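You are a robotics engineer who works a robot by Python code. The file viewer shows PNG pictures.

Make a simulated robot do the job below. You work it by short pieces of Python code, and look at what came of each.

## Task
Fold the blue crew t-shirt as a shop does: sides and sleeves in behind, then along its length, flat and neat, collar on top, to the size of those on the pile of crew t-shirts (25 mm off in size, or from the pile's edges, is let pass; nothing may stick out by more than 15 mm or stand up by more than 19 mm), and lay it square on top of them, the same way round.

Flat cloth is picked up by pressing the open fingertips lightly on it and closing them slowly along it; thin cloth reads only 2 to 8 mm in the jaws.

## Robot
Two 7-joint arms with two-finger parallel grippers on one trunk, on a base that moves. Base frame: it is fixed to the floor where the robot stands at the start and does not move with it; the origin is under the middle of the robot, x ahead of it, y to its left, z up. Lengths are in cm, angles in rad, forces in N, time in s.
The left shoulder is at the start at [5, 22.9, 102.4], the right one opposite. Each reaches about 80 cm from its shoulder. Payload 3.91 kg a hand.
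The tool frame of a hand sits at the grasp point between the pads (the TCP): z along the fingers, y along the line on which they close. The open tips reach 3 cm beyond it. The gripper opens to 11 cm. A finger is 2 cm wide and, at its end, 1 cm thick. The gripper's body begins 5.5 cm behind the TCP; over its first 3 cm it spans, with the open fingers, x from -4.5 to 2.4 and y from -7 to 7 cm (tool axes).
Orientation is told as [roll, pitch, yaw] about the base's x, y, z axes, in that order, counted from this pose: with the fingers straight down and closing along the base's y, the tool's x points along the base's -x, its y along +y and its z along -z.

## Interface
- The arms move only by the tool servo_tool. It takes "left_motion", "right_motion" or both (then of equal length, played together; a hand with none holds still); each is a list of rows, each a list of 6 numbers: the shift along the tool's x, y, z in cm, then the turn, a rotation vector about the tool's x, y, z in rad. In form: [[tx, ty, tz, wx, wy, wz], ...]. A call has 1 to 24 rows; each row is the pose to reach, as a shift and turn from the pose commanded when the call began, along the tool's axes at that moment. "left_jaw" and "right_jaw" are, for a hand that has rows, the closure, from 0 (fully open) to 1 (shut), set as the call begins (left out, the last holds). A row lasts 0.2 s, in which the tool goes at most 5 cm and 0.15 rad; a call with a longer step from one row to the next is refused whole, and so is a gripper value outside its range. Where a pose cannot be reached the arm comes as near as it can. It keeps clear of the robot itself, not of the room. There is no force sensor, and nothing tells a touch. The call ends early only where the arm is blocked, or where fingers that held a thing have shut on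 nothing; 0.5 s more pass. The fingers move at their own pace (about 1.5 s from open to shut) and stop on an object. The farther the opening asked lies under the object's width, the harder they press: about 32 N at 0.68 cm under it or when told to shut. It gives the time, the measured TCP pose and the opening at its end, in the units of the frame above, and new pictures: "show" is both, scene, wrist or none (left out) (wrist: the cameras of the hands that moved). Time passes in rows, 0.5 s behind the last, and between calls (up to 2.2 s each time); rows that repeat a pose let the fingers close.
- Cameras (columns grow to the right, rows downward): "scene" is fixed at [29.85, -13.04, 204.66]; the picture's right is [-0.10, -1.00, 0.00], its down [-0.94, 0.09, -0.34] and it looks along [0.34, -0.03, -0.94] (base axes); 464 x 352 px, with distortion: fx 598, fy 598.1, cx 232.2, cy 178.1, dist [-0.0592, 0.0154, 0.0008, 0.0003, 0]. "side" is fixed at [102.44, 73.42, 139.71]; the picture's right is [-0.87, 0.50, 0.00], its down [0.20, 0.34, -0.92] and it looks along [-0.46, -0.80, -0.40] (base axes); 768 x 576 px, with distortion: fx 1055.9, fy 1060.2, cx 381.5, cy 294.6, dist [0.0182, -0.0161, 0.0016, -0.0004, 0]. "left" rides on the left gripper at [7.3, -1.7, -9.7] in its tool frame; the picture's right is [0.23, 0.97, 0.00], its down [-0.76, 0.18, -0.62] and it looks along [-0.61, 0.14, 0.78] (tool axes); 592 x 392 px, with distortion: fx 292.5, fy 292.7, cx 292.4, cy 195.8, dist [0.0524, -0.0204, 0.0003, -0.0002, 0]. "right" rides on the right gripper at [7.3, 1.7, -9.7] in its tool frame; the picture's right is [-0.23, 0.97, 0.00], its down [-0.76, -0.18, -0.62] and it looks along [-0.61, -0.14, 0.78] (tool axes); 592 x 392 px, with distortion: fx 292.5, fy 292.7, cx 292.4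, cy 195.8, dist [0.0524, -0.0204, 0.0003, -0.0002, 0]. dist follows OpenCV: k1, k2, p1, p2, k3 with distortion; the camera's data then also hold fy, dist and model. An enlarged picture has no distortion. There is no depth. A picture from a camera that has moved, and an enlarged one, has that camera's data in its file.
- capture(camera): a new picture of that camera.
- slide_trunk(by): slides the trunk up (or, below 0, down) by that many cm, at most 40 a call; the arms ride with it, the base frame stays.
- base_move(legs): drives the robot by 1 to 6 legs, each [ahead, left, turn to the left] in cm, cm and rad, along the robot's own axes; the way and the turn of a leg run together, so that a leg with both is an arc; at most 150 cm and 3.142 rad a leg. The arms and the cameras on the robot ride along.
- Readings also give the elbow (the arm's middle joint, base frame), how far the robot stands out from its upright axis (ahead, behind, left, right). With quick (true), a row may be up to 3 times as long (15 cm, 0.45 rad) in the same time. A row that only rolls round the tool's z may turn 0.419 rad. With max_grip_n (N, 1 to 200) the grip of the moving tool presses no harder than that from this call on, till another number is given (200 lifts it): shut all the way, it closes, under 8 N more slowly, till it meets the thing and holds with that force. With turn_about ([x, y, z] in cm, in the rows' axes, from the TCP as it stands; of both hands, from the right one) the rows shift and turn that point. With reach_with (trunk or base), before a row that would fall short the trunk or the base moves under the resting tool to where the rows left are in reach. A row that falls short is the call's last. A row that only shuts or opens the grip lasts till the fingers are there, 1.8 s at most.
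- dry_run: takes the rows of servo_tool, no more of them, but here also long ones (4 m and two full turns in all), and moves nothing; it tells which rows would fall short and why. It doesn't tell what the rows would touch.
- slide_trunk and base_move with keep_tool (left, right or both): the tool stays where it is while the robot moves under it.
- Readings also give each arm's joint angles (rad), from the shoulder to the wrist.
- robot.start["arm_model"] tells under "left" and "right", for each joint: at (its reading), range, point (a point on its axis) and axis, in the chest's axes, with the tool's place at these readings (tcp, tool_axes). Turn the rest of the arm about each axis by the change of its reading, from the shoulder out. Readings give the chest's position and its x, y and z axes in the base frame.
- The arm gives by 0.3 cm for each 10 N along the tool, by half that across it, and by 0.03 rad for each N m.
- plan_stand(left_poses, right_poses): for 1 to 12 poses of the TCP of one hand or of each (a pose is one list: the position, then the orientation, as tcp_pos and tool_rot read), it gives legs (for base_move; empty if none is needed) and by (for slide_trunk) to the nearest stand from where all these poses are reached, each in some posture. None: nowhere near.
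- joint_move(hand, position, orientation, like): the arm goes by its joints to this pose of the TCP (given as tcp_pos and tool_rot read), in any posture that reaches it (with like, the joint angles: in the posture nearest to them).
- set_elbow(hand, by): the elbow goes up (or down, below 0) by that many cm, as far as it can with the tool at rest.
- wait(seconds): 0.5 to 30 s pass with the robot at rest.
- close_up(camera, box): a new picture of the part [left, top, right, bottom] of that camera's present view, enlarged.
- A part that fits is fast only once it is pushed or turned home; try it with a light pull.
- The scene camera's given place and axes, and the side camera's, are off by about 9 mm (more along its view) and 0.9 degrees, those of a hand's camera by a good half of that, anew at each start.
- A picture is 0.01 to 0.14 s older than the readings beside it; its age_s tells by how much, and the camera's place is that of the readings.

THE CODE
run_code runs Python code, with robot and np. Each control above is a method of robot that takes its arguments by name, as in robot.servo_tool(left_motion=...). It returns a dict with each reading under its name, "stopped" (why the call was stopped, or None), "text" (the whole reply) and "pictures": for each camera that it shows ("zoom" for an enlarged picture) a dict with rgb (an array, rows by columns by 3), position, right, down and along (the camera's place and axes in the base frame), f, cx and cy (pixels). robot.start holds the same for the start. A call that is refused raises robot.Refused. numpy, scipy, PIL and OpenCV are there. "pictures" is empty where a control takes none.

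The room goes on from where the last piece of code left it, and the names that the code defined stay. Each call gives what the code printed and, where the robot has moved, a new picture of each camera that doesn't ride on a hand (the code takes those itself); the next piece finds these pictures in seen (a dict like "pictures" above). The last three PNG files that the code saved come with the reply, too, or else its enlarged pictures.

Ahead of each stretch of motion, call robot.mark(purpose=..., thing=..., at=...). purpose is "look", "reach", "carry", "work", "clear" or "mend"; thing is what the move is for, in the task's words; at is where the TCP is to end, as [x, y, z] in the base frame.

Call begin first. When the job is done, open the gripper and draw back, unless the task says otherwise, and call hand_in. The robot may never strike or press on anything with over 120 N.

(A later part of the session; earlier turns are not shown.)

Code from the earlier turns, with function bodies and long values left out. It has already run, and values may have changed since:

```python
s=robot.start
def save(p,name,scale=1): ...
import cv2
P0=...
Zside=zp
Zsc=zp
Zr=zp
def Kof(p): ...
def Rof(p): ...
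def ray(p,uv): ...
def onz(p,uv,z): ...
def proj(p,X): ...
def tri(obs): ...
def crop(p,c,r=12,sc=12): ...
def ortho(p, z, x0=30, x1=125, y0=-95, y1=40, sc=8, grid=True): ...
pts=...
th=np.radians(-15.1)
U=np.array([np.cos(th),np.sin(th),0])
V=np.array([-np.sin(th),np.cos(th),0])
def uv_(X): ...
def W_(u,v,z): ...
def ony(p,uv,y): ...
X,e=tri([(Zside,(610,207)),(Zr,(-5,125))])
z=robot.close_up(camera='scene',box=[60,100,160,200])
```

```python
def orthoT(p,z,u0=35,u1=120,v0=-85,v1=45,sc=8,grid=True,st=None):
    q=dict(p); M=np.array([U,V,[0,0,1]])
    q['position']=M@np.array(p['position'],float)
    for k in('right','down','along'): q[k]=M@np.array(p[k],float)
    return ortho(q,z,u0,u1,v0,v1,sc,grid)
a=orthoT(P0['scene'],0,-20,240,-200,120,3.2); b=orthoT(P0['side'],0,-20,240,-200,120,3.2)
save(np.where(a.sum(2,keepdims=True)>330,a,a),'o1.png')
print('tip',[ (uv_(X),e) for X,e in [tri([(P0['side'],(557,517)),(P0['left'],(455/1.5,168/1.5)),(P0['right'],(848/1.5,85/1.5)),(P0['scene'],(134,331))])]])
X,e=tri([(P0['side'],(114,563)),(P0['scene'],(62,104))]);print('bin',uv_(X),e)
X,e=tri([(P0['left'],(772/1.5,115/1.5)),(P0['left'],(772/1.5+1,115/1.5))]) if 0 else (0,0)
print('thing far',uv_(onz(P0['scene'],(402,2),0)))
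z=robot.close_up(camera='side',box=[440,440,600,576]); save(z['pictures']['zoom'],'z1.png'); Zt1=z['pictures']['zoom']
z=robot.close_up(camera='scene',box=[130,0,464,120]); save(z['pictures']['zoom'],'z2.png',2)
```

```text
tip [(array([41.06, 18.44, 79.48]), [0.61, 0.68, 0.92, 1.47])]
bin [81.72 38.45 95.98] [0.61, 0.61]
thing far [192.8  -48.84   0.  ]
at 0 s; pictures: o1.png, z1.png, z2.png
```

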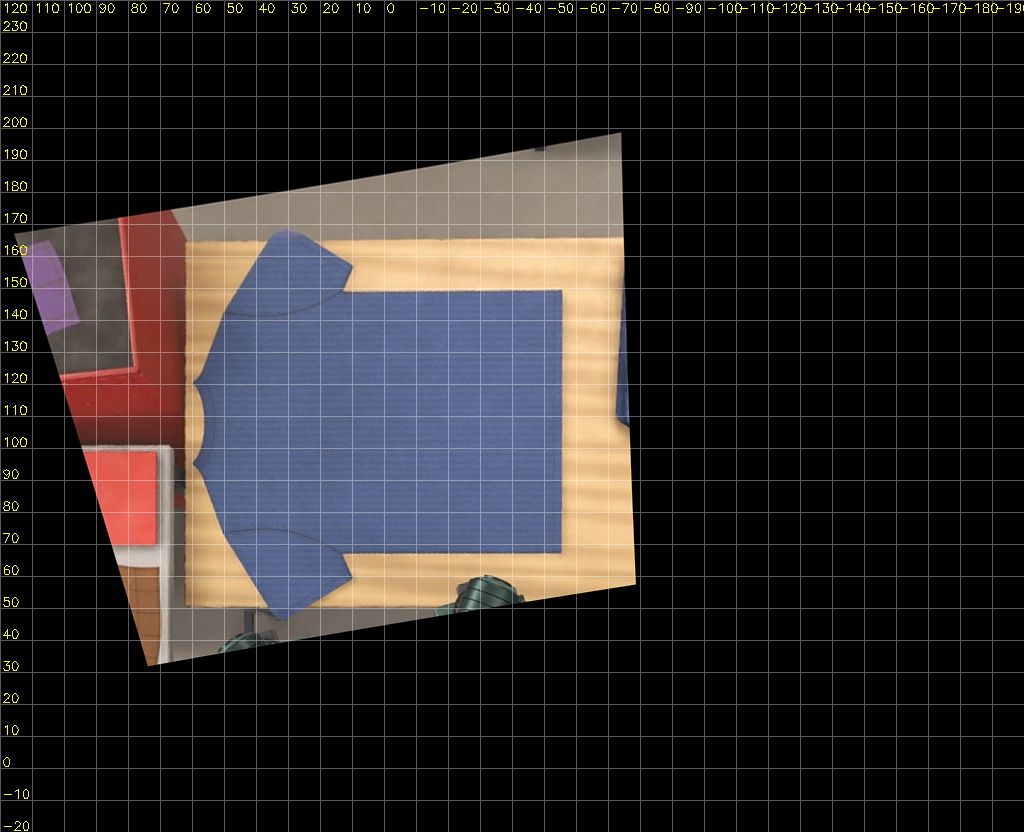

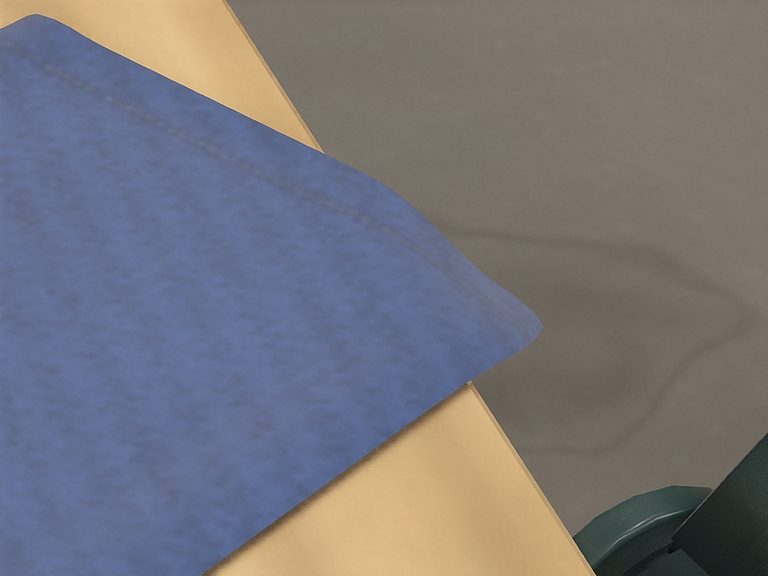

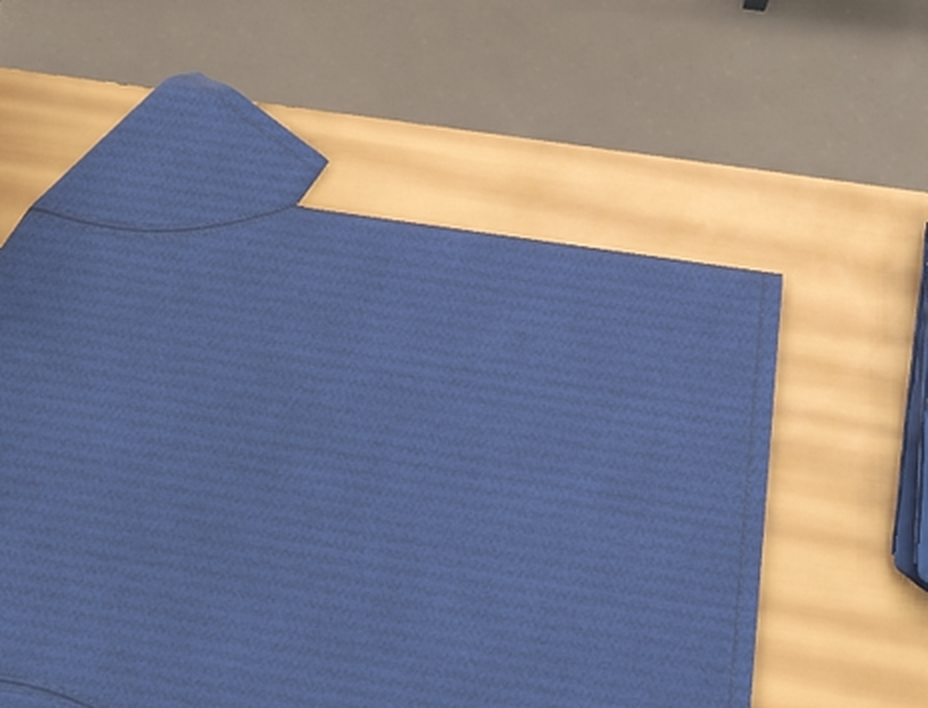

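```python
from scipy.spatial.transform import Rotation as Ro, Slerp
from scipy.optimize import least_squares
AM=s['arm_model']
R0=np.diag([-1.,1,-1])
def rpy2R(r): return Ro.from_euler('xyz',r).as_matrix()@R0
def R2rpy(Rm): return Ro.from_matrix(Rm@R0.T).as_euler('xyz')
def fk(h,q,full=False):
    m=AM[h]; Rm=np.eye(3); t=np.zeros(3); P=[]
    for i in range(7):
        a=np.array(m['axis'][i]);a=a/np.linalg.norm(a);p=np.array(m['point'][i]);P.append(Rm@p+t)
        Ri=cv2.Rodrigues(a*(q[i]-m['at'][i]))[0]
        t=Rm@(p-Ri@p)+t; Rm=Rm@Ri
    T=Rm@np.array(m['tcp'])+t; A=Rm@np.array(m['tool_axes']).T
    return (T,A,np.array(P)) if full else (T,A)
for h in AM:
    print(h,fk(h,np.zeros(7),True)); 
def ik(h,p,Rm,q0,w=0.02,el=None):
    rg=np.array(AM[h]['range']); q0=np.clip(q0,rg[:,0]+.031,rg[:,1]-.031)
    def f(q):
        T,A,P=fk(h,q,True); r=[T-p,20*cv2.Rodrigues(A@Rm.T)[0][:,0],w*(q-q0)]
        if el is not None: r.append(0.003*(P[3]-el))
        return np.concatenate(r)
    r=least_squares(f,q0,bounds=(rg[:,0]+.03,rg[:,1]-.03),max_nfev=60)
    return r.x,np.linalg.norm(r.fun[:6])
MT=np.array([U,V,[0,0,1.]]).T   # table -> base
def Rtool(zdir,ydir):
    z=np.array(zdir,float);z/=np.linalg.norm(z);y=np.array(ydir,float);y-=z*(y@z);y/=np.linalg.norm(y);return np.array([np.cross(y,z),y,z]).T
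def sols(h,p,Rm,n=40,seed=0):
    rng=np.random.default_rng(seed);rg=np.array(AM[h]['range']);out=[]
    for i in range(n):
        q,e=ik(h,p,Rm,rng.uniform(rg[:,0],rg[:,1]))
        if e<.2: out.append((q,fk(h,q,True)[2][3],np.min(np.minimum(q-rg[:,0],rg[:,1]-q))))
    return sorted(out,key=lambda o:-o[2])
for ur,tz in((21.5,102.4),(21.5,112),(5,112)):
  for tilt in (15,):
    for sg in (1,-1):
        t=np.radians(tilt); Rm=Rtool([np.cos(t),0,-np.sin(t)],[0,0,sg])
        o=sols('left',np.array([40-ur,17.5+8,81-tz]),Rm)
        print(ur,tz,tilt,'y up' if sg>0 else 'y down','cam side',Rm[:,0],len(o))
        for q,e,m in o[:4]: print('    ',q,e,round(m,2))
```

```text
left (array([  5.01,  22.9 , -80.  ]), array([[-1.,  0., -0.],
       [ 0.,  1., -0.],
       [ 0., -0., -1.]]), array([[  5.  ,  16.46,   0.  ],
       [  5.  ,  22.9 ,   0.  ],
       [  5.01,  22.9 ,  -9.3 ],
       [  7.01,  22.9 , -31.  ],
       [  5.01,  22.9 , -40.6 ],
       [  5.01,  22.9 , -61.  ],
       [  5.01,  22.9 , -66.5 ]]))
right (array([  4.99, -22.88, -80.  ]), array([[-1., -0., -0.],
       [-0.,  1.,  0.],
       [-0.,  0., -1.]]), array([[  5.  , -16.46,   0.  ],
       [  5.  , -22.9 ,   0.  ],
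       [  5.  , -22.89,  -9.3 ],
       [  7.  , -22.9 , -31.  ],
       [  5.  , -22.89, -40.59],
       [  4.99, -22.89, -61.  ],
       [  4.99, -22.89, -66.5 ]]))
21.5 102.4 15 y up cam side [-0.  1.  0.] 0
21.5 102.4 15 y down cam side [ 0. -1. -0.] 0
21.5 112 15 y up cam side [-0.  1.  0.] 17
     [ 0.46  1.16 -2.29  2.37  1.74  1.79 -2.66] [  9.96  50.7  -12.95] 0.14
     [ 0.55  1.12 -2.39  2.37  1.76  1.84 -2.66] [ 11.4   50.25 -13.26] 0.14
     [ 0.2   1.22 -1.99  2.37  1.69  1.67 -2.68] [  6.62  51.4  -12.26] 0.14
     [ 2.22  2.02  2.4   2.37  1.53  1.23 -2.7 ] [ -5.92  50.19 -10.04] 0.14
21.5 112 15 y down cam side [ 0. -1. -0.] 21
     [ 0.49  1.15 -2.32  2.37  1.74  1.8   0.48] [ 10.39  50.58 -13.03] 0.14
     [ 0.47  1.15 -2.3   2.37  1.74  1.79  0.48] [ 10.16  50.64 -12.98] 0.14
     [ 0.51  1.14 -2.35  2.37  1.75  1.82  0.48] [ 10.79  50.46 -13.12] 0.14
     [-0.28  1.25 -1.47  2.37  1.63  1.51  0.45] [  1.98  51.66 -11.36] 0.14
5 112 15 y up cam side [-0.  1.  0.] 24
     [ 1.02  1.12 -2.24  2.3   2.27  1.48 -2.6 ] [16.97 50.16 -8.88] 0.22
     [ 0.95  1.14 -2.17  2.3   2.26  1.45 -2.62] [16.04 50.42 -9.27] 0.22
     [ 1.01  1.12 -2.24  2.3  -0.87 -1.47  0.54] [16.87 50.18 -8.92] 0.22
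     [ 0.83  1.17 -2.03  2.3  -0.9  -1.4   0.48] [14.51 50.76 -9.92] 0.22
5 112 15 y down cam side [ 0. -1. -0.] 29
     [ 1.    1.13 -2.22  2.3   2.26  1.47  0.54] [16.68 50.24 -9.  ] 0.22
     [ 0.82  1.17 -2.02  2.3   2.24  1.4   0.48] [14.45 50.77 -9.94] 0.22
     [ 1.04  1.12 -2.27  2.3  -0.87 -1.48 -2.59] [17.25 50.07 -8.75] 0.22
     [ 0.7   1.19 -1.88  2.3  -0.92 -1.36 -2.69] [ 13.08  50.99 -10.52] 0.22
at 0 s; pictures: none, as the robot has not moved
```

```python
X,e=tri([(P0['scene'],(39,243)),(P0['left'],(557/1.5,370/1.5))]);print('folder on trolley',uv_(X),e)
ST={'last':s}
CMD={}
def sync(r,hands=('left','right')):
    ST['last']=r
    for h in hands: CMD[h]=(MT.T@np.array(r[h+'_tcp_pos'],float), MT.T@rpy2R(r[h+'_tool_rot']))
def meas(h,r=None):
    r=r or ST['last']; return MT.T@np.array(r[h+'_tcp_pos'],float), MT.T@rpy2R(r[h+'_tool_rot'])
sync(s)
def rows_of(p0,Rm0,poses):
    return [list(map(float,np.r_[Rm0.T@(p-p0),Ro.from_matrix(Rm0.T@Rm).as_rotvec()])) for p,Rm in poses]
from scipy.interpolate import CubicSpline, PchipInterpolator
def spline(keys,n,ease=True,ts=None):
    P=np.array([k[0] for k in keys]); Rs=Ro.from_matrix([k[1] for k in keys])
    if ts is None:
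        d=[max(np.linalg.norm(P[i+1]-P[i])/5,(Rs[i].inv()*Rs[i+1]).magnitude()/.15,1e-3) for i in range(len(P)-1)]
        ts=np.r_[0,np.cumsum(d)]/sum(d)
    t=np.arange(1,n+1)/n
    if ease: t=0.6*t+0.4*(t*t*(3-2*t))
    t=np.clip(t,0,1)
    return list(zip(PchipInterpolator(ts,P)(t),Slerp(ts,Rs)(t).as_matrix()))
def steps(p0,Rm0,poses):
    a=[(p0,Rm0)]+list(poses)
    return max(np.linalg.norm(a[i+1][0]-a[i][0]) for i in range(len(poses))),max(Ro.from_matrix(a[i][1].T@a[i+1][1]).magnitude() for i in range(len(poses)))
def Rf(pitch,ysg=1,yaw=0):
    # fingers: pitch deg from straight down toward the heading 'yaw' (deg, table frame); jaws close in that vertical plane
    t=np.radians(pitch); Rm=Rtool([np.sin(t),0,-np.cos(t)],ysg*np.array([np.cos(t),0,np.sin(t)]))
    return Ro.from_euler('z',yaw,degrees=True).as_matrix()@Rm
pL=np.array(s['left_tcp_pos']);RL=rpy2R(s['left_tool_rot'])
for up in (10,15):
  for ysg in (1,-1):
    for yaw in (0,-20):
        Rg=Rf(72,ysg,yaw); g=np.array([18.5,31.5,81-up])
        keys=[(pL,RL),(np.array([24,30,98-up]),Rf(45,ysg,yaw)),(g-4*Rg[:,2],Rg),(g,Rg)]
        ps=spline(keys,20)
        d=robot.dry_run(left_motion=rows_of(pL,RL,ps)); print(up,ysg,yaw,steps(pL,RL,ps),d['text'])
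```

```text
folder on trolley [53.19 37.88 89.64] [0.41, 0.41]
10 1 0 (np.float64(5.008568187920624), 0.14307799845992777) left hand would fall short: row 9, 10, 11, 12, 13, 14, 15, 16, 17, 18, 19, 20 (row 9: joint 4 at its end (1 is at the shoulder); short by 0.5 cm and 0.017 rad; another posture of the arm reaches the last pose; with reach_with the robot looks for a place from which the rows are in reach)
10 1 -20 (np.float64(5.389919454096313), 0.16149025573907697) left hand would fall short: row 10, 11, 12, 13, 14, 15, 16, 17, 18, 19, 20 (row 10: joint 4 at its end (1 is at the shoulder); short by 2.7 cm and 0.122 rad; another posture of the arm reaches the last pose; with reach_with the robot looks for a place from which the rows are in reach)
10 -1 0 (np.float64(5.005094352489058), 0.14296794254152068) left hand would fall short: row 10, 11, 12, 13, 14, 15, 16, 17, 18, 19, 20 (row 10: joint 4 at its end (1 is at the shoulder); short by 3.5 cm and 0.14 rad; another posture of the arm reaches the last pose; with reach_with the robot looks for a place from which the rows are in reach)
10 -1 -20 (np.float64(4.500034193848763), 0.12545013604463554) left hand would fall short: row 9, 10, 11, 12, 13, 14, 15, 16, 17, 18, 19, 20 (row 9: joint 4 at its end (1 is at the shoulder); short by 1.2 cm and 0.035 rad; another posture of the arm reaches the last pose; with reach_with the robot looks for a place from which the rows are in reach)
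15 1 0 (np.float64(4.982310639997957), 0.14307799845992777) left hand would fall short: row 9, 10, 11, 12, 13, 14, 15, 16, 17, 18, 19, 20 (row 9: joint 4 at its end (1 is at the shoulder); short by 2.4 cm and 0.087 rad; another posture of the arm reaches the last pose; with reach_with the robot looks for a place from which the rows are in reach)
15 1 -20 (np.float64(5.408387601727757), 0.16149025573907697) left hand would fall short: row 9, 10, 11, 12, 13, 14, 15, 16, 17, 18, 19, 20 (row 9: joint 4 at its end (1 is at the shoulder); short by 1.3 cm and 0.052 rad; another posture of the arm reaches the last pose; with reach_with the robot looks for a place from which the rows are in reach)
15 -1 0 (np.float64(4.978632824120652), 0.14296794254152068) left hand would fall short: row 9, 10, 11, 12, 13, 14, 15, 16, 17, 18, 19, 20 (row 9: joint 4 at its end (1 is at the shoulder); short by 2.5 cm and 0.087 rad; another posture of the arm reaches the last pose; with reach_with the robot looks for a place from which the rows are in reach)
15 -1 -20 (np.float64(4.51290753234892), 0.12545013604463554) left hand would fall short: row 9, 10, 11, 12, 13, 14, 15, 16, 17, 18, 19, 20 (row 9: joint 4 at its end (1 is at the shoulder); short by 3.7 cm and 0.122 rad; another posture of the arm reaches the last pose; with reach_with the robot looks for a place from which the rows are in reach)
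at 0 s; pictures: scene, side
```

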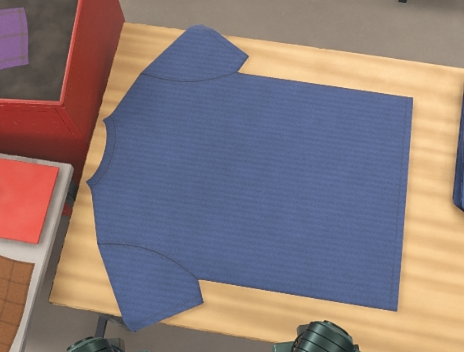

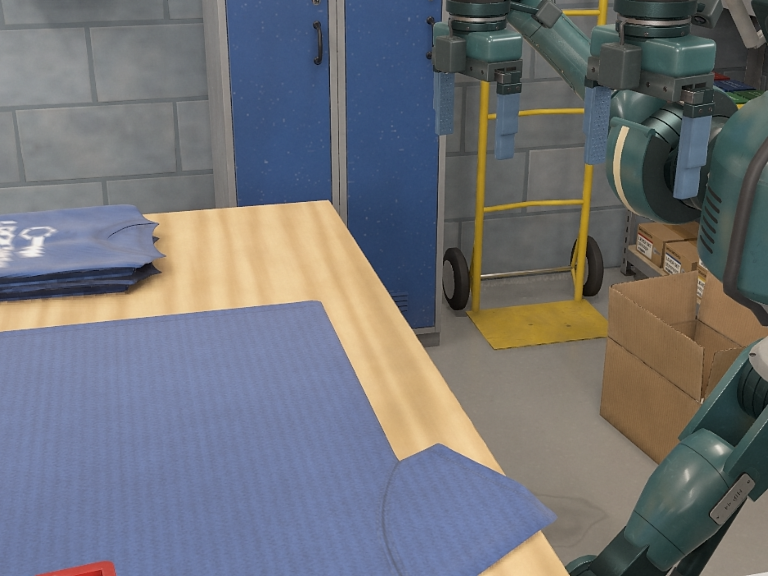

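```python
def tipp(tip,Rm): return (np.array(tip,float)-3*Rm[:,2],Rm)
def wristp(w,Rm): return (np.array(w,float)+19*Rm[:,2],Rm)
def splineW(keys,n,**k):
    ps=spline([(p-19*Rm[:,2],Rm) for p,Rm in keys],n,**k); return [(p+19*Rm[:,2],Rm) for p,Rm in ps]
ur,vr=15,-19.5
for up in (10,14):
  for ysg in (1,-1):
        off=np.array([ur,vr,up])
        Rg=Rf(75,ysg); g=tipp(np.array([43,17.5,80.3])-off,Rg)
        pre=(g[0]-np.array([5,0,0]),Rg)
        keys=[(pL,RL),wristp([28,33,112],Ro.from_matrix([RL,Rf(10,ysg)]).mean([.3,.7]).as_matrix()),wristp([14,39,88],Rf(35,ysg)),pre]
        ps=splineW(keys,14)
        fold=[g,tipp(np.array([53,17.5,90])-off,Rf(58,ysg)),tipp(np.array([63.4,17.5,96])-off,Rf(40,ysg)),tipp(np.array([74,17.5,91])-off,Rf(25,ysg)),tipp(np.array([84,17.5,82])-off,Rf(22,ysg))]
        ps2=ps+[g]+spline(fold,9,ease=False)
        d=robot.dry_run(left_motion=rows_of(pL,RL,ps2)); print(up,ysg,steps(pL,RL,ps),d['text'])
        print([tuple(np.round(p+3*Rm[:,2]+off).astype(int).tolist()) for p,Rm in ps])
print(d.keys())
```

```text
10 1 (np.float64(6.853529151556776), 0.227803461895395) left hand would fall short: row 5, 6, 7, 8, 9, 10, 11, 12, 13, 14, 15, 16, 17, 18, 19, 20, 21, 22, 23, 24 (row 5: joint 7 at its end (1 is at the shoulder); short by 0.5 cm and 0.017 rad; another posture of the arm reaches the last pose; with reach_with the robot looks for a place from which the rows are in reach)
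[(50, -11, 118), (50, -6, 116), (50, 0, 113), (49, 6, 110), (48, 10, 106), (46, 14, 101), (46, 16, 96), (45, 18, 90), (43, 20, 84), (42, 19, 80), (41, 19, 79), (41, 19, 79), (39, 18, 79), (38, 18, 80)]
10 -1 (np.float64(6.855335656337228), 0.22788361187183812) left hand would fall short: row 8, 9, 10, 11, 12, 13, 14, 15, 16, 17 (row 8: joint 4 at its end (1 is at the shoulder); short by 1.1 cm and 0.035 rad; another posture of the arm reaches the last pose; with reach_with the robot looks for a place from which the rows are in reach)
[(50, -12, 118), (50, -7, 116), (50, -1, 113), (49, 4, 110), (48, 9, 106), (46, 12, 101), (46, 15, 96), (45, 17, 90), (43, 19, 84), (42, 19, 80), (41, 19, 79), (41, 19, 79), (39, 18, 79), (38, 18, 80)]
14 1 (np.float64(6.584568282769921), 0.227803461895395) left hand would fall short: row 5, 6, 7, 8, 9, 10, 11, 12, 13, 14, 15, 16, 17, 18, 19, 20, 21, 22, 23, 24 (row 5: joint 7 at its end (1 is at the shoulder); short by 0.5 cm and 0.017 rad; another posture of the arm reaches the last pose; with reach_with the robot looks for a place from which the rows are in reach)
[(50, -11, 122), (50, -6, 120), (50, 0, 117), (49, 6, 114), (48, 10, 110), (46, 14, 105), (46, 16, 100), (45, 18, 94), (43, 20, 88), (42, 19, 84), (41, 19, 82), (41, 19, 81), (39, 18, 80), (38, 18, 80)]
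14 -1 (np.float64(6.586230143972354), 0.22788361187183812) left hand would fall short: row 8, 9, 10, 11, 12, 13, 14, 15, 16, 17, 18 (row 8: joint 4 at its end (1 is at the shoulder); short by 1.8 cm and 0.052 rad; another posture of the arm reaches the last pose; with reach_with the robot looks for a place from which the rows are in reach)
[(50, -12, 122), (50, -7, 120), (50, -1, 117), (49, 4, 114), (48, 9, 110), (46, 12, 105), (46, 15, 100), (45, 17, 94), (43, 19, 88), (42, 19, 84), (41, 19, 82), (41, 19, 81), (39, 18, 80), (38, 18, 80)]
dict_keys(['stopped', 'text', 'left hand would fall short', 'pictures'])
at 0 s; pictures: scene, side
```

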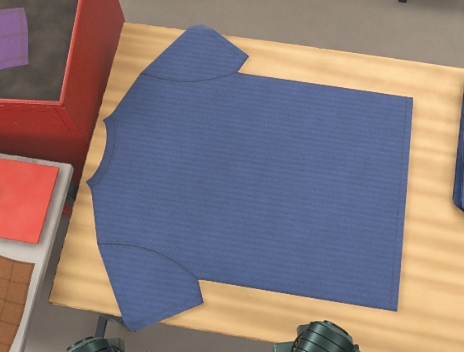

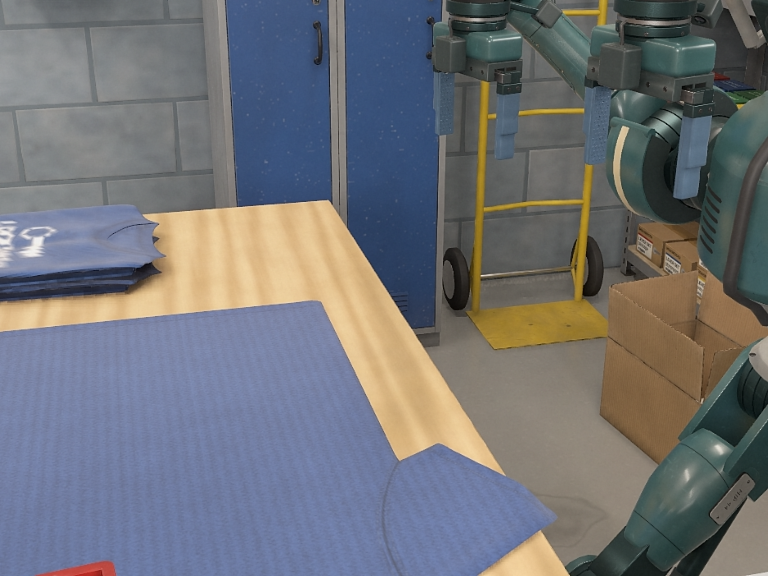

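```python
ur,vr,up=16,-24,11
off=np.array([ur,vr,up]); sh=np.array([5,22.9,102.45])
Rg=Rf(75,-1); g=tipp(np.array([43,17.5,80.3])-off,Rg); pre=(g[0]-np.array([6.5,0,0]),Rg)
mid=Ro.from_matrix([RL,Rf(30,-1)]).mean([.4,.6]).as_matrix()
keys=[(pL,RL),wristp(sh+[24,12,10],mid),wristp(sh+[8,23,-11],Rf(55,-1)),wristp(sh+[-3,22,-19],Rf(68,-1)),pre]
ps=splineW(keys,24)
print(steps(pL,RL,ps)); 
for p,Rm in ps: print(np.round(p+3*Rm[:,2]+off),np.round(p+3*Rm[:,2]+4*Rm[:,1]+off), round(np.linalg.norm(p-19*Rm[:,2]-sh),1))
fold=[g,tipp(np.array([53,17.5,89.5])-off,Rf(55,-1)),tipp(np.array([63.4,17.5,96])-off,Rf(38,-1)),tipp(np.array([74,17.5,91])-off,Rf(25,-1)),tipp(np.array([84,17.5,82])-off,Rf(20,-1))]
pf=spline(fold,11,ease=False); print([round(np.linalg.norm(p-19*Rm[:,2]-sh),1) for p,Rm in pf])
print(robot.dry_run(left_motion=rows_of(pL,RL,ps[1::2]+[g]+pf))['text'])
pR=np.array(s['right_tcp_pos']);RR=rpy2R(s['right_tool_rot'])
gr=tipp(np.array([55.5,-33.5,80.3])-off,Rf(0,1))
psr=spline([(pR,RR),(gr[0]+[0,0,5],gr[1])],12)+[gr]+spline([gr,tipp(np.array([63.4,-33.5,87])-off,Rf(0,1)),tipp(np.array([72,-33.5,82])-off,Rf(-20,1))],8)
print(robot.dry_run(right_motion=rows_of(pR,RR,psr))['text'])
```

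```text
(np.float64(3.707854887752038), 0.12869004026759998)
[ 51. -18. 120.] [ 51. -14. 120.] 44.5
[ 52. -16. 119.] [ 51. -12. 119.] 42.7
[ 52. -13. 117.] [ 51.  -9. 117.] 40.7
[ 52. -10. 116.] [ 51.  -6. 116.] 38.7
[ 52.  -7. 114.] [ 51.  -3. 114.] 36.7
[ 53.  -4. 112.] [ 51.  -0. 112.] 34.8
[ 53.  -1. 110.] [ 51.   2. 110.] 33.1
[ 53.   2. 108.] [ 50.   5. 107.] 31.5
[ 53.   5. 106.] [ 50.   8. 105.] 30.1
[ 52.   8. 104.] [ 49.  10. 102.] 29.0
[ 53.  10. 102.] [ 50.  12. 100.] 28.0
[53. 12. 99.] [50. 14. 97.] 27.1
[52. 15. 97.] [49. 16. 95.] 26.3
[51. 17. 95.] [49. 18. 92.] 26.0
[50. 19. 93.] [47. 20. 90.] 26.1
[49. 21. 91.] [46. 21. 88.] 26.4
[47. 22. 90.] [45. 22. 86.] 26.7
[44. 22. 89.] [42. 22. 85.] 26.9
[41. 22. 88.] [40. 22. 84.] 27.5
[39. 21. 87.] [38. 21. 83.] 28.5
[38. 21. 86.] [37. 21. 82.] 29.8
[37. 20. 84.] [36. 20. 80.] 31.1
[37. 19. 82.] [36. 19. 78.] 32.4
[37. 18. 80.] [35. 18. 76.] 33.7
[np.float64(29.0), np.float64(26.4), np.float64(25.9), np.float64(27.4), np.float64(31.0), np.float64(35.8), np.float64(41.0), np.float64(46.5), np.float64(51.0), np.float64(55.3), np.float64(59.5)]
left hand would fall short: row 20, 23, 24 (row 20: joint 2 at its end (1 is at the shoulder); short by 4.9 cm and 0.087 rad; another posture of the arm reaches the last pose; with reach_with the robot looks for a place from which the rows are in reach)
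every row is in reach
at 0 s; pictures: scene, side
```

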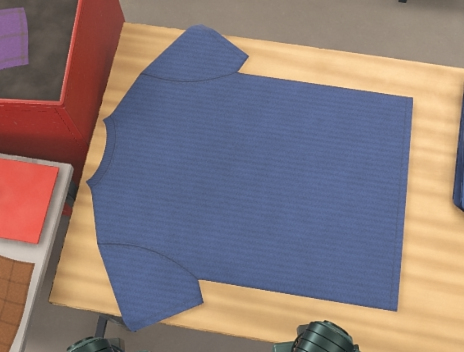

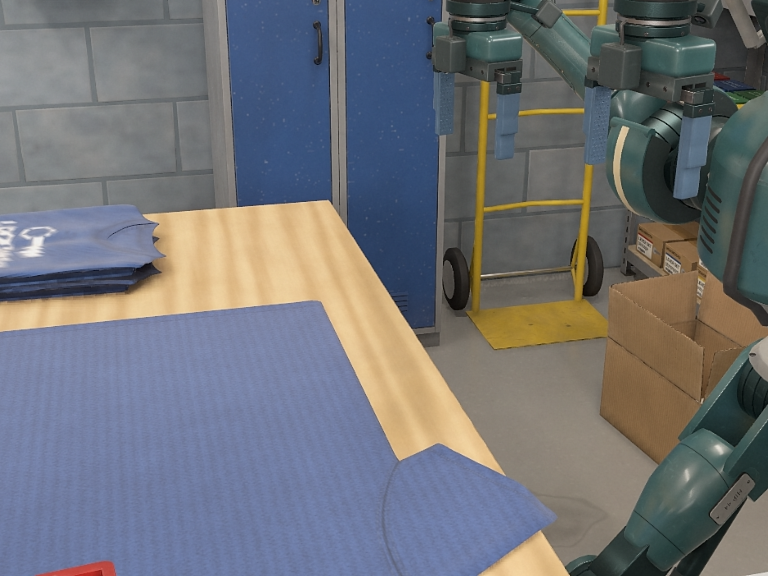

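```python
qL=np.array(s['left_joint angles'])
cz=np.array([0,0,102.45])
pre2=tipp(np.array([35,18,82])-off,Rg)
for el in ([16,50,-4],[20,48,-7],[24,45,-9]):
    q,e=ik('left',pre2[0]-cz,pre2[1],np.array([1.0,1.12,-2.3,2.2,1.9,1.7,.5]),w=0.001,el=np.array(el)); 
    qg,e2=ik('left',g[0]-cz,g[1],q)
    print(q,e,fk('left',q,True)[2][3],qg,e2)
    for t in np.linspace(0,1,11):
        T,A,P=fk('left',qL+(q-qL)*t,True); print('   ',np.round(T+3*A[:,2]+off+cz),np.round(T+3*A[:,2]+5*A[:,1]+off+cz),np.round(P[3]+off+cz))
```

```text
[ 0.27  1.68 -2.08  2.14  1.54  1.53  1.1 ] 7.230313805447771e-05 [ 3.66 53.91  1.22] [ 0.38  1.64 -1.91  2.13  1.7   1.29  1.06] 3.61829955961328e-06
    [ 51. -20. 121.] [ 51. -15. 121.] [ 39.   7. 138.]
    [ 49. -19. 116.] [ 47. -14. 116.] [ 43.  11. 132.]
    [ 46. -17. 113.] [ 43. -13. 114.] [ 45.  15. 126.]
    [ 44. -16. 111.] [ 42. -13. 114.] [ 45.  18. 120.]
    [ 45. -14. 110.] [ 44. -11. 115.] [ 43.  21. 114.]
    [ 46. -11. 108.] [ 48.  -9. 112.] [ 39.  24. 110.]
    [ 48.  -7. 105.] [ 52.  -5. 107.] [ 34.  26. 107.]
    [49. -2. 99.] [53. -0. 99.] [ 29.  28. 106.]
    [47.  4. 93.] [51.  6. 89.] [ 25.  29. 108.]
    [43. 11. 86.] [44. 12. 82.] [ 21.  30. 111.]
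    [35. 18. 82.] [34. 18. 77.] [ 20.  30. 115.]
[ 0.06  1.67 -1.88  2.14  1.55  1.55  1.1 ] 8.14344450076295e-05 [ 4.33 53.94  1.05] [ 0.17  1.63 -1.71  2.13  1.71  1.31  1.06] 3.8045420887675727e-06
    [ 51. -20. 121.] [ 51. -15. 121.] [ 39.   7. 138.]
    [ 48. -19. 115.] [ 47. -14. 115.] [ 43.  11. 132.]
    [ 46. -18. 113.] [ 43. -14. 114.] [ 45.  14. 125.]
    [ 44. -16. 111.] [ 42. -13. 114.] [ 45.  18. 118.]
    [ 44. -14. 110.] [ 44. -11. 115.] [ 43.  21. 112.]
    [ 46. -11. 109.] [ 48.  -8. 112.] [ 39.  24. 108.]
    [ 48.  -7. 105.] [ 52.  -5. 107.] [ 34.  26. 105.]
    [49. -2. 99.] [53.  0. 98.] [ 29.  28. 105.]
    [47.  4. 93.] [50.  6. 89.] [ 24.  29. 107.]
    [42. 11. 86.] [43. 12. 81.] [ 21.  30. 110.]
    [35. 18. 82.] [34. 18. 77.] [ 20.  30. 114.]
[-0.75  1.67 -1.12  2.14  1.59  1.63  1.1 ] 0.0027741706178740677 [ 6.57 53.92  0.4 ] [-0.61  1.65 -0.96  2.13  1.73  1.36  1.07] 6.536027118090335e-06
    [ 51. -20. 121.] [ 51. -15. 121.] [ 39.   7. 138.]
    [ 48. -20. 115.] [ 46. -15. 115.] [ 44.  11. 130.]
    [ 45. -19. 113.] [ 42. -14. 114.] [ 47.  14. 121.]
    [ 43. -16. 112.] [ 42. -12. 115.] [ 46.  18. 113.]
    [ 44. -13. 111.] [ 45.  -9. 115.] [ 41.  21. 106.]
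    [ 46.  -8. 109.] [ 49.  -5. 112.] [ 36.  24. 102.]
    [ 48.  -3. 104.] [ 52.  -0. 105.] [ 29.  26. 101.]
    [48.  2. 98.] [52.  5. 97.] [ 24.  28. 103.]
    [46.  8. 92.] [48. 10. 88.] [ 21.  29. 106.]
    [41. 13. 86.] [42. 14. 82.] [ 20.  30. 111.]
    [35. 18. 82.] [34. 18. 77.] [ 23.  30. 114.]
at 0 s; pictures: none, as the robot has not moved
```

```python
def ik_fix(h,p,Rm,q0,j,val):
    rg=np.array(AM[h]['range']); q0=np.clip(q0,rg[:,0]+.011,rg[:,1]-.011)
    def f(q):
        T,A=fk(h,q); return np.r_[T-p,20*cv2.Rodrigues(A@Rm.T)[0][:,0],20*(q[j]-val)]
    r=least_squares(f,q0,bounds=(rg[:,0]+.01,rg[:,1]-.01),max_nfev=100); return r.x,np.linalg.norm(r.fun)
o=sols('left',pre2[0]-cz,pre2[1],80)
for q,e,m in sorted(o,key=lambda o:o[1][0]): 
    if q[5]>0: print(q,e,round(m,2))
```

```text
[-1.12 -0.06  0.79  2.14 -0.88  0.69  2.95] [-22.34  22.52 -14.75] 0.03
[-1.12 -0.06  0.79  2.14 -0.88  0.7   2.95] [-22.31  22.47 -14.8 ] 0.03
[-1.11 -0.07  0.8   2.14 -0.91  0.71  2.97] [-22.13  22.1  -15.12] 0.04
[-1.1  -0.08  0.8   2.14 -0.91  0.71  2.97] [-22.06  21.98 -15.22] 0.03
[-1.1  -0.08  0.8   2.14 -0.91  0.71  2.97] [-22.06  21.98 -15.22] 0.03
[ 0.78  1.74 -2.54  2.14  1.48  1.43  1.1 ] [ 0.88 53.64  1.8 ] 0.03
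[ 0.78  1.74 -2.54  2.14  1.48  1.43  1.1 ] [ 0.89 53.64  1.8 ] 0.03
[ 0.78  1.74 -2.53  2.14  1.49  1.43  1.1 ] [ 0.89 53.64  1.79] 0.03
[ 0.78  1.74 -2.53  2.14  1.49  1.43  1.1 ] [ 0.9  53.64  1.79] 0.03
[ 0.78  1.74 -2.53  2.14  1.49  1.43  1.1 ] [ 0.94 53.65  1.79] 0.04
[ 0.76  1.74 -2.52  2.14  1.49  1.44  1.1 ] [ 1.1  53.67  1.76] 0.05
[ 0.75  1.73 -2.5   2.14  1.49  1.44  1.1 ] [ 1.21 53.68  1.74] 0.06
[ 0.57  1.7  -2.35  2.14  1.51  1.48  1.1 ] [ 2.37 53.82  1.51] 0.22
[-0.08  1.66 -1.76  2.14  1.56  1.56  1.1 ] [ 4.71 53.95  0.95] 0.38
[-0.11  1.66 -1.73  2.14  1.56  1.57  1.1 ] [ 4.79 53.95  0.93] 0.38
[-0.11  1.66 -1.72  2.14  1.56  1.57  1.1 ] [ 4.8  53.95  0.93] 0.38
[2.81 1.48 1.62 2.14 1.57 1.59 1.1 ] [ 5.35 53.95  0.77] 0.15
[2.73 1.48 1.7  2.14 1.57 1.6  1.1 ] [ 5.59 53.95  0.7 ] 0.24
[-0.52  1.66 -1.34  2.14  1.58  1.61  1.1 ] [ 5.87 53.95  0.62] 0.38
[-0.59  1.67 -1.27  2.14  1.58  1.61  1.1 ] [ 6.09 53.94  0.56] 0.38
[-0.6   1.67 -1.27  2.14  1.58  1.61  1.1 ] [ 6.1  53.94  0.55] 0.38
[-0.62  1.67 -1.24  2.14  1.58  1.62  1.1 ] [ 6.18 53.94  0.53] 0.38
[2.36 1.47 2.05 2.14 1.59 1.63 1.1 ] [ 6.66 53.92  0.38] 0.37
[2.14 1.45 2.25 2.14 1.61 1.66 1.1 ] [ 7.48 53.86  0.11] 0.32
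[2.09 1.45 2.29 2.14 1.61 1.67 1.1 ] [ 7.69 53.85  0.04] 0.28
[1.88 1.42 2.47 2.14 1.63 1.72 1.1 ] [ 8.88 53.72 -0.39] 0.09
[1.82 1.4  2.52 2.14 1.64 1.73 1.1 ] [ 9.32 53.66 -0.56] 0.04
at 0 s; pictures: none, as the robot has not moved
```

```python
for ur,vr,up in ((16,-12,18),(15,-14,16),(16,-10,15)):
    off=np.array([ur,vr,up])
    T=lambda u,v,z,pit,ys=-1:tipp(np.array([u,v,z])-off,Rf(pit,ys))
    g=T(43,17.5,80.3,75); pre=T(36,17.5,81,75)
    mid=Ro.from_matrix([RL,Rf(60,-1)]).mean([.35,.65]).as_matrix()
    keys=[(pL,RL),tipp(np.array([58,10,97])-off,mid),T(52,15,89,66),T(40,17,86,73),pre]
    ps=splineW(keys,24)
    pf=spline([g,T(53,17.5,89,68),T(63.4,17.5,94.5,55),T(74,17.5,90.5,35),T(84,17.5,82,20)],11,ease=False)
    print(steps(pL,RL,ps),min(np.linalg.norm(p-19*Rm[:,2]-sh) for p,Rm in ps),[int(np.linalg.norm(p-19*Rm[:,2]-sh)) for p,Rm in pf])
    print(robot.dry_run(left_motion=rows_of(pL,RL,ps[1::2]+[g]+pf))['text'])
```

```text
(np.float64(3.4705355023229343), 0.12692991816856136) 23.621728199395466 [31, 28, 26, 25, 26, 30, 35, 41, 47, 53, 58]
left hand would fall short: row 7, 11, 12, 18, 19, 20 (row 7: joint 4, 5 at its end (1 is at the shoulder); short by 2.2 cm and 0.105 rad; another posture of the arm reaches the last pose; with reach_with the robot looks for a place from which the rows are in reach)
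(np.float64(3.4523222747856885), 0.1258336449568152) 23.849133767783798 [30, 27, 26, 25, 27, 31, 36, 42, 48, 53, 59]
left hand would fall short: row 7, 11, 12 (row 7: joint 5 at its end (1 is at the shoulder); short by 1.1 cm and 0.052 rad; another posture of the arm reaches the last pose; with reach_with the robot looks for a place from which the rows are in reach)
(np.float64(3.4339236219722857), 0.1255942376001263) 21.772815845407937 [28, 25, 23, 23, 24, 28, 34, 40, 46, 52, 57]
left hand would fall short: row 7, 8, 9, 10, 11, 12, 13, 14, 15, 16, 17, 18 (row 7: joint 4 at its end (1 is at the shoulder); short by 4.5 cm and 0.227 rad; another posture of the arm reaches the last pose; with reach_with the robot looks for a place from which the rows are in reach)
at 0 s; pictures: scene, side
```

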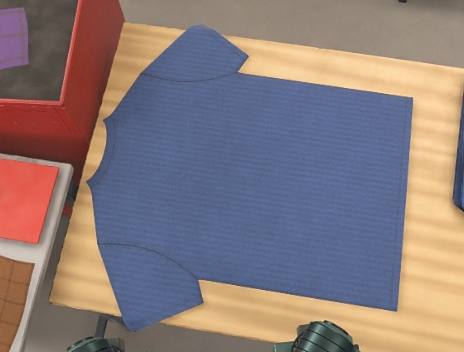

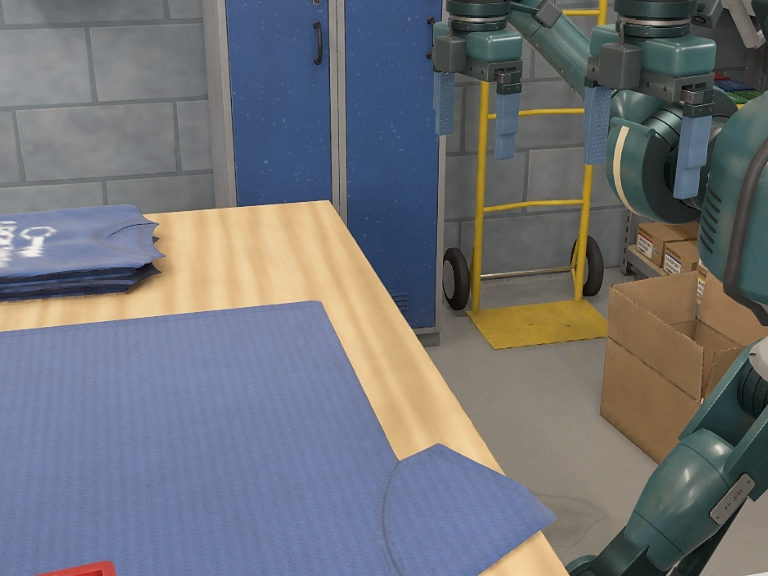

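```python
ur,vr,up=15,-14,17
off=np.array([ur,vr,up])
T=lambda u,v,z,pit,ys=-1:tipp(np.array([u,v,z])-off,Rf(pit,ys))
g=T(43,17.5,80.3,75); pre=T(34,17.5,85,70)
pf=spline([g,T(53,17.5,89,66),T(63.4,17.5,94.5,52),T(74,17.5,90.5,35),T(84,17.5,82,22)],11,ease=False)
for q1 in (0.1,0.6):
    q,e=ik_fix('left',pre[0]-cz,pre[1],np.array([.5,1.15,-2.3,2.2,1.75,1.7,.5]),0,q1); print(q,e)
    for t in np.linspace(0,1,11):
        Tt,A,P=fk('left',qL+(q-qL)*t,True); print('   ',np.round(Tt+3*A[:,2]+off+cz),np.round(Tt+3*A[:,2]+5*A[:,1]+off+cz),np.round(P[3]+off+cz))
    for p,Rm in [g]+pf:
        q,e=ik('left',p-cz,Rm,q,w=0.1); print('      fold',q,round(e,2),np.round(fk('left',q,True)[2][3]+off+cz))
```

```text
[ 0.1   1.4  -1.94  2.28  1.68  1.56  0.7 ] 3.5205805122235595e-12
    [ 50. -10. 127.] [ 50.  -5. 127.] [ 38.  17. 144.]
    [ 46. -10. 121.] [ 45.  -5. 121.] [ 42.  20. 138.]
    [ 43.  -9. 118.] [ 40.  -4. 119.] [ 45.  23. 132.]
    [ 40.  -8. 118.] [ 39.  -4. 120.] [ 45.  26. 125.]
    [ 40.  -6. 118.] [ 40.  -3. 122.] [ 44.  29. 119.]
    [ 42.  -4. 117.] [ 45.  -1. 120.] [ 41.  31. 113.]
    [ 45.  -1. 114.] [ 49.   2. 115.] [ 37.  33. 110.]
    [ 47.   3. 108.] [ 52.   5. 107.] [ 32.  35. 108.]
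    [ 47.   7. 100.] [50.  9. 96.] [ 27.  37. 108.]
    [42. 12. 92.] [43. 13. 87.] [ 23.  38. 109.]
    [34. 18. 85.] [32. 17. 80.] [ 20.  39. 112.]
      fold [ 0.25  1.25 -1.8   2.07  1.83  1.42  0.75] 0.0 [ 22.  38. 108.]
      fold [ 0.34  1.36 -1.74  2.22  1.97  1.28  0.67] 0.0 [ 22.  39. 111.]
      fold [ 0.44  1.44 -1.67  2.32  2.17  1.15  0.56] 0.0 [ 22.  39. 114.]
      fold [ 0.56  1.49 -1.57  2.38  2.43  1.02  0.42] 0.0 [ 22.  40. 116.]
      fold [ 1.09  1.5  -1.85  2.4   2.83  0.92  0.21] 0.03 [ 23.  40. 117.]
      fold [ 1.82  1.39 -2.54  2.32  2.83  0.88  0.35] 3.07 [ 27.  39. 120.]
      fold [ 1.85  1.28 -2.54  2.16  2.83  0.74  0.47] 5.49 [ 30.  38. 121.]
      fold [ 1.86  1.13 -2.54  1.93  2.83  0.5   0.64] 7.18 [ 34.  36. 122.]
      fold [ 1.84  0.94 -2.54  1.61  2.83  0.13  0.85] 7.86 [ 39.  33. 123.]
      fold [ 1.89  0.67 -2.54  1.45  1.42 -0.46  2.54] 0.01 [ 44.  27. 126.]
      fold [ 1.68  0.59 -2.34  1.13  1.71 -0.57  2.16] 0.0 [ 47.  25. 121.]
      fold [ 1.45  0.43 -2.15  0.67  1.93 -0.73  1.79] 0.0 [ 49.  20. 115.]
[ 0.6   1.32 -2.49  2.28  1.73  1.69  0.72] 5.872875364564592e-12
    [ 50. -10. 127.] [ 50.  -5. 127.] [ 38.  17. 144.]
    [ 47.  -9. 121.] [ 45.  -4. 121.] [ 41.  20. 139.]
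    [ 43.  -7. 118.] [ 41.  -3. 120.] [ 44.  23. 134.]
    [ 40.  -6. 117.] [ 39.  -3. 120.] [ 45.  25. 128.]
    [ 40.  -5. 117.] [ 40.  -3. 121.] [ 44.  28. 123.]
    [ 42.  -4. 117.] [ 44.  -1. 120.] [ 42.  30. 118.]
    [ 45.  -1. 114.] [ 49.   1. 116.] [ 39.  33. 114.]
    [ 47.   2. 108.] [ 51.   4. 107.] [ 36.  35. 112.]
    [ 47.   7. 100.] [50.  8. 97.] [ 32.  36. 110.]
    [43. 12. 92.] [43. 13. 87.] [ 27.  38. 110.]
    [34. 18. 85.] [32. 17. 80.] [ 24.  39. 111.]
      fold [ 0.7   1.17 -2.34  2.07  1.93  1.59  0.81] 0.0 [ 28.  37. 108.]
      fold [ 0.84  1.3  -2.3   2.22  2.02  1.41  0.72] 0.0 [ 26.  38. 112.]
      fold [ 0.97  1.41 -2.23  2.32  2.18  1.22  0.61] 0.0 [ 25.  39. 115.]
      fold [ 1.1   1.47 -2.14  2.38  2.43  1.06  0.47] 0.0 [ 24.  40. 116.]
      fold [ 1.26  1.49 -2.03  2.4   2.83  0.93  0.22] 0.0 [ 24.  40. 117.]
      fold [ 1.82  1.39 -2.54  2.32  2.83  0.88  0.35] 3.07 [ 27.  39. 120.]
      fold [ 1.85  1.28 -2.54  2.16  2.83  0.74  0.47] 5.49 [ 30.  38. 121.]
      fold [ 1.86  1.13 -2.54  1.93  2.83  0.5   0.64] 7.18 [ 34.  36. 122.]
      fold [ 1.84  0.94 -2.54  1.61  2.83  0.13  0.85] 7.86 [ 39.  33. 123.]
      fold [ 1.89  0.67 -2.54  1.45  1.42 -0.46  2.54] 0.01 [ 44.  27. 126.]
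      fold [ 1.68  0.59 -2.35  1.13  1.71 -0.57  2.16] 0.0 [ 47.  25. 121.]
      fold [ 1.45  0.43 -2.15  0.67  1.93 -0.73  1.79] 0.0 [ 49.  20. 115.]
at 0 s; pictures: none, as the robot has not moved
```

```python
ur,vr,up=14,-14,17
off=np.array([ur,vr,up])
T=lambda u,v,z,pit,ys=1:tipp(np.array([u,v,z])-off,Rf(pit,ys))
g=T(43,17.5,80.3,75); pre=T(34,17.5,84,72)
pf=spline([g,T(53,17.5,89,66),T(63.4,17.5,94.5,52),T(74,17.5,90.5,35),T(84,17.5,82,22)],11,ease=False)
for q1 in (0.0,0.5):
    q,e=ik_fix('left',pre[0]-cz,pre[1],np.array([.5,1.15,-2.3,2.2,-1.4,-1.6,.7]),0,q1); print(q,e); qpre=q.copy()
    for t in np.linspace(0,1,11):
        Tt,A,P=fk('left',qL+(q-qL)*t,True); print('   ',np.round(Tt+3*A[:,2]+off+cz),np.round(Tt+3*A[:,2]-5*A[:,1]+off+cz),np.round(P[3]+off+cz))
    for p,Rm in [g]+pf:
        q,e=ik('left',p-cz,Rm,q,w=0.1); print('      fold',q,round(e,2),np.round(fk('left',q,True)[2][3]+off+cz))
```

```text
[ 0.    1.37 -1.79  2.23 -1.47 -1.54  0.71] 3.577517400905033e-11
    [ 49. -10. 127.] [ 49. -15. 127.] [ 37.  17. 144.]
    [ 54. -13. 120.] [ 56. -18. 121.] [ 41.  20. 138.]
    [ 58. -16. 112.] [ 61. -19. 114.] [ 44.  23. 131.]
    [ 60. -16. 106.] [ 65. -18. 107.] [ 45.  26. 124.]
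    [ 61. -15.  99.] [ 66. -15.  99.] [ 43.  28. 118.]
    [ 61. -13.  93.] [ 65. -11.  91.] [ 40.  31. 112.]
    [58. -8. 87.] [61. -5. 84.] [ 35.  33. 109.]
    [54. -3. 83.] [55.  0. 79.] [ 30.  35. 107.]
    [48.  4. 81.] [48.  6. 76.] [ 26.  36. 107.]
    [41. 11. 81.] [40. 12. 76.] [ 21.  38. 108.]
    [34. 17. 84.] [32. 17. 79.] [ 19.  39. 111.]
      fold [ 0.12  1.26 -1.62  2.07 -1.31 -1.35  0.74] 0.0 [ 20.  38. 108.]
      fold [ 0.2   1.36 -1.56  2.21 -1.16 -1.23  0.65] 0.0 [ 21.  39. 111.]
      fold [ 0.3   1.43 -1.48  2.31 -0.95 -1.11  0.54] 0.0 [ 21.  39. 113.]
      fold [ 0.42  1.47 -1.39  2.36 -0.67 -1.    0.39] 0.0 [ 21.  40. 115.]
      fold [ 0.58  1.48 -1.29  2.37 -0.25 -0.9   0.13] 0.0 [ 22.  40. 116.]
      fold [ 0.75  1.42 -1.22  2.31  0.17 -0.89 -0.16] 0.0 [ 24.  39. 115.]
      fold [ 0.88  1.3  -1.2   2.15  0.48 -0.93 -0.41] 0.0 [ 27.  38. 114.]
      fold [ 0.98  1.15 -1.2   1.93  0.7  -0.98 -0.62] 0.0 [ 31.  36. 112.]
      fold [ 1.05  0.99 -1.22  1.67  0.87 -1.03 -0.8 ] 0.0 [ 35.  34. 111.]
      fold [ 1.1   0.84 -1.23  1.4   0.97 -1.04 -0.96] 0.0 [ 39.  31. 110.]
      fold [ 1.13  0.66 -1.23  1.07  1.05 -1.03 -1.14] 0.0 [ 43.  26. 109.]
      fold [ 1.18  0.39 -1.19  0.54  1.14 -0.99 -1.44] 0.0 [ 46.  19. 109.]
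[ 0.5   1.3  -2.35  2.23 -1.41 -1.68  0.73] 1.206100837720535e-13
    [ 49. -10. 127.] [ 49. -15. 127.] [ 37.  17. 144.]
    [ 55. -13. 120.] [ 57. -17. 121.] [ 41.  20. 139.]
    [ 59. -14. 112.] [ 62. -17. 114.] [ 43.  22. 133.]
    [ 62. -14. 105.] [ 66. -16. 107.] [ 44.  25. 128.]
    [ 63. -13.  98.] [ 68. -12.  99.] [ 44.  28. 122.]
    [ 62. -11.  92.] [66. -8. 91.] [ 42.  30. 117.]
    [59. -7. 86.] [62. -4. 84.] [ 38.  32. 113.]
    [54. -2. 83.] [56.  1. 79.] [ 35.  34. 110.]
    [48.  4. 81.] [48.  7. 77.] [ 30.  36. 109.]
    [41. 11. 81.] [40. 12. 77.] [ 26.  37. 109.]
    [34. 17. 84.] [32. 17. 79.] [ 22.  38. 110.]
      fold [ 0.63  1.2  -2.21  2.07 -1.21 -1.52  0.79] 0.0 [ 26.  37. 108.]
      fold [ 0.75  1.32 -2.16  2.21 -1.11 -1.35  0.7 ] 0.0 [ 25.  39. 112.]
      fold [ 0.87  1.41 -2.09  2.31 -0.94 -1.18  0.59] 0.0 [ 23.  39. 114.]
      fold [ 1.    1.46 -2.    2.36 -0.68 -1.04  0.45] 0.0 [ 23.  40. 116.]
      fold [ 1.16  1.48 -1.89  2.37 -0.28 -0.92  0.2 ] 0.0 [ 23.  40. 117.]
      fold [ 1.31  1.42 -1.82  2.31  0.14 -0.88 -0.05] 0.0 [ 25.  39. 117.]
      fold [ 1.42  1.31 -1.79  2.15  0.45 -0.87 -0.24] 0.0 [ 29.  38. 118.]
      fold [ 1.47  1.16 -1.8   1.93  0.72 -0.85 -0.42] 0.0 [ 33.  37. 118.]
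      fold [ 1.48  1.01 -1.79  1.67  0.97 -0.84 -0.62] 0.0 [ 37.  34. 117.]
      fold [ 1.45  0.85 -1.78  1.4   1.16 -0.83 -0.82] 0.0 [ 41.  31. 116.]
      fold [ 1.38  0.68 -1.73  1.07  1.34 -0.84 -1.05] 0.0 [ 44.  27. 114.]
      fold [ 1.29  0.41 -1.62  0.54  1.51 -0.89 -1.41] 0.0 [ 47.  19. 111.]
at 0 s; pictures: none, as the robot has not moved
```

```python
def jpath(h,q0,q1,n,lift=lambda t:np.zeros(3)):
    out=[]
    for t in np.arange(1,n+1)/n:
        Tt,A=fk(h,q0+(q1-q0)*t); out.append((Tt+cz+lift(t),A))
    return out
lift=lambda t:np.array([0,0,9*np.exp(-((t-.77)/.17)**2)*min(1,(1-t)/.12)])
qpre,e=ik_fix('left',pre[0]-cz,pre[1],np.array([.5,1.15,-2.3,2.2,-1.4,-1.6,.7]),0,0.5)
ps=jpath('left',qL,qpre,24,lift)
print(steps(pL,RL,ps),[int(np.linalg.norm(p-19*Rm[:,2]-sh)) for p,Rm in ps])
for p,Rm in ps[11:]: print(np.round(p+3*Rm[:,2]+off),np.round(p+3*Rm[:,2]-5*Rm[:,1]+off))
print(robot.dry_run(left_motion=rows_of(pL,RL,ps))['text'])
print(robot.dry_run(left_motion=rows_of(pL,RL,ps[1::2]+[g]+pf))['text'])
```

```text
(np.float64(4.75091259682456), 0.19506842292599497) [45, 45, 44, 43, 43, 42, 42, 41, 40, 40, 39, 38, 37, 35, 33, 31, 29, 27, 26, 26, 26, 29, 30, 30]
[ 62. -11.  92.] [66. -8. 92.]
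[61. -9. 91.] [64. -6. 90.]
[59. -8. 90.] [63. -4. 88.]
[58. -6. 90.] [60. -2. 87.]
[56. -4. 90.] [58. -0. 87.]
[54. -1. 90.] [55.  2. 87.]
[51.  1. 90.] [52.  4. 87.]
[49.  4. 90.] [49.  6. 86.]
[46.  6. 89.] [45.  8. 84.]
[43.  9. 87.] [42. 11. 83.]
[40. 12. 85.] [39. 13. 80.]
[37. 15. 83.] [36. 15. 79.]
[34. 17. 84.] [32. 17. 79.]
left hand would fall short: row 17, 18, 19, 20, 21, 22, 23, 24 (row 17: joint 3, 5 at its end (1 is at the shoulder); short by 0.8 cm and 1.344 rad; another posture of the arm reaches the last pose; with reach_with the robot looks for a place from which the rows are in reach)
left hand would fall short: row 9, 10, 11, 12, 13, 14, 15, 16, 17, 18, 19, 20, 21, 22, 23, 24 (row 9: joint 3, 5 at its end (1 is at the shoulder); short by 1.5 cm and 1.292 rad; another posture of the arm reaches the last pose; with reach_with the robot looks for a place from which the rows are in reach)
at 0 s; pictures: scene, side
```

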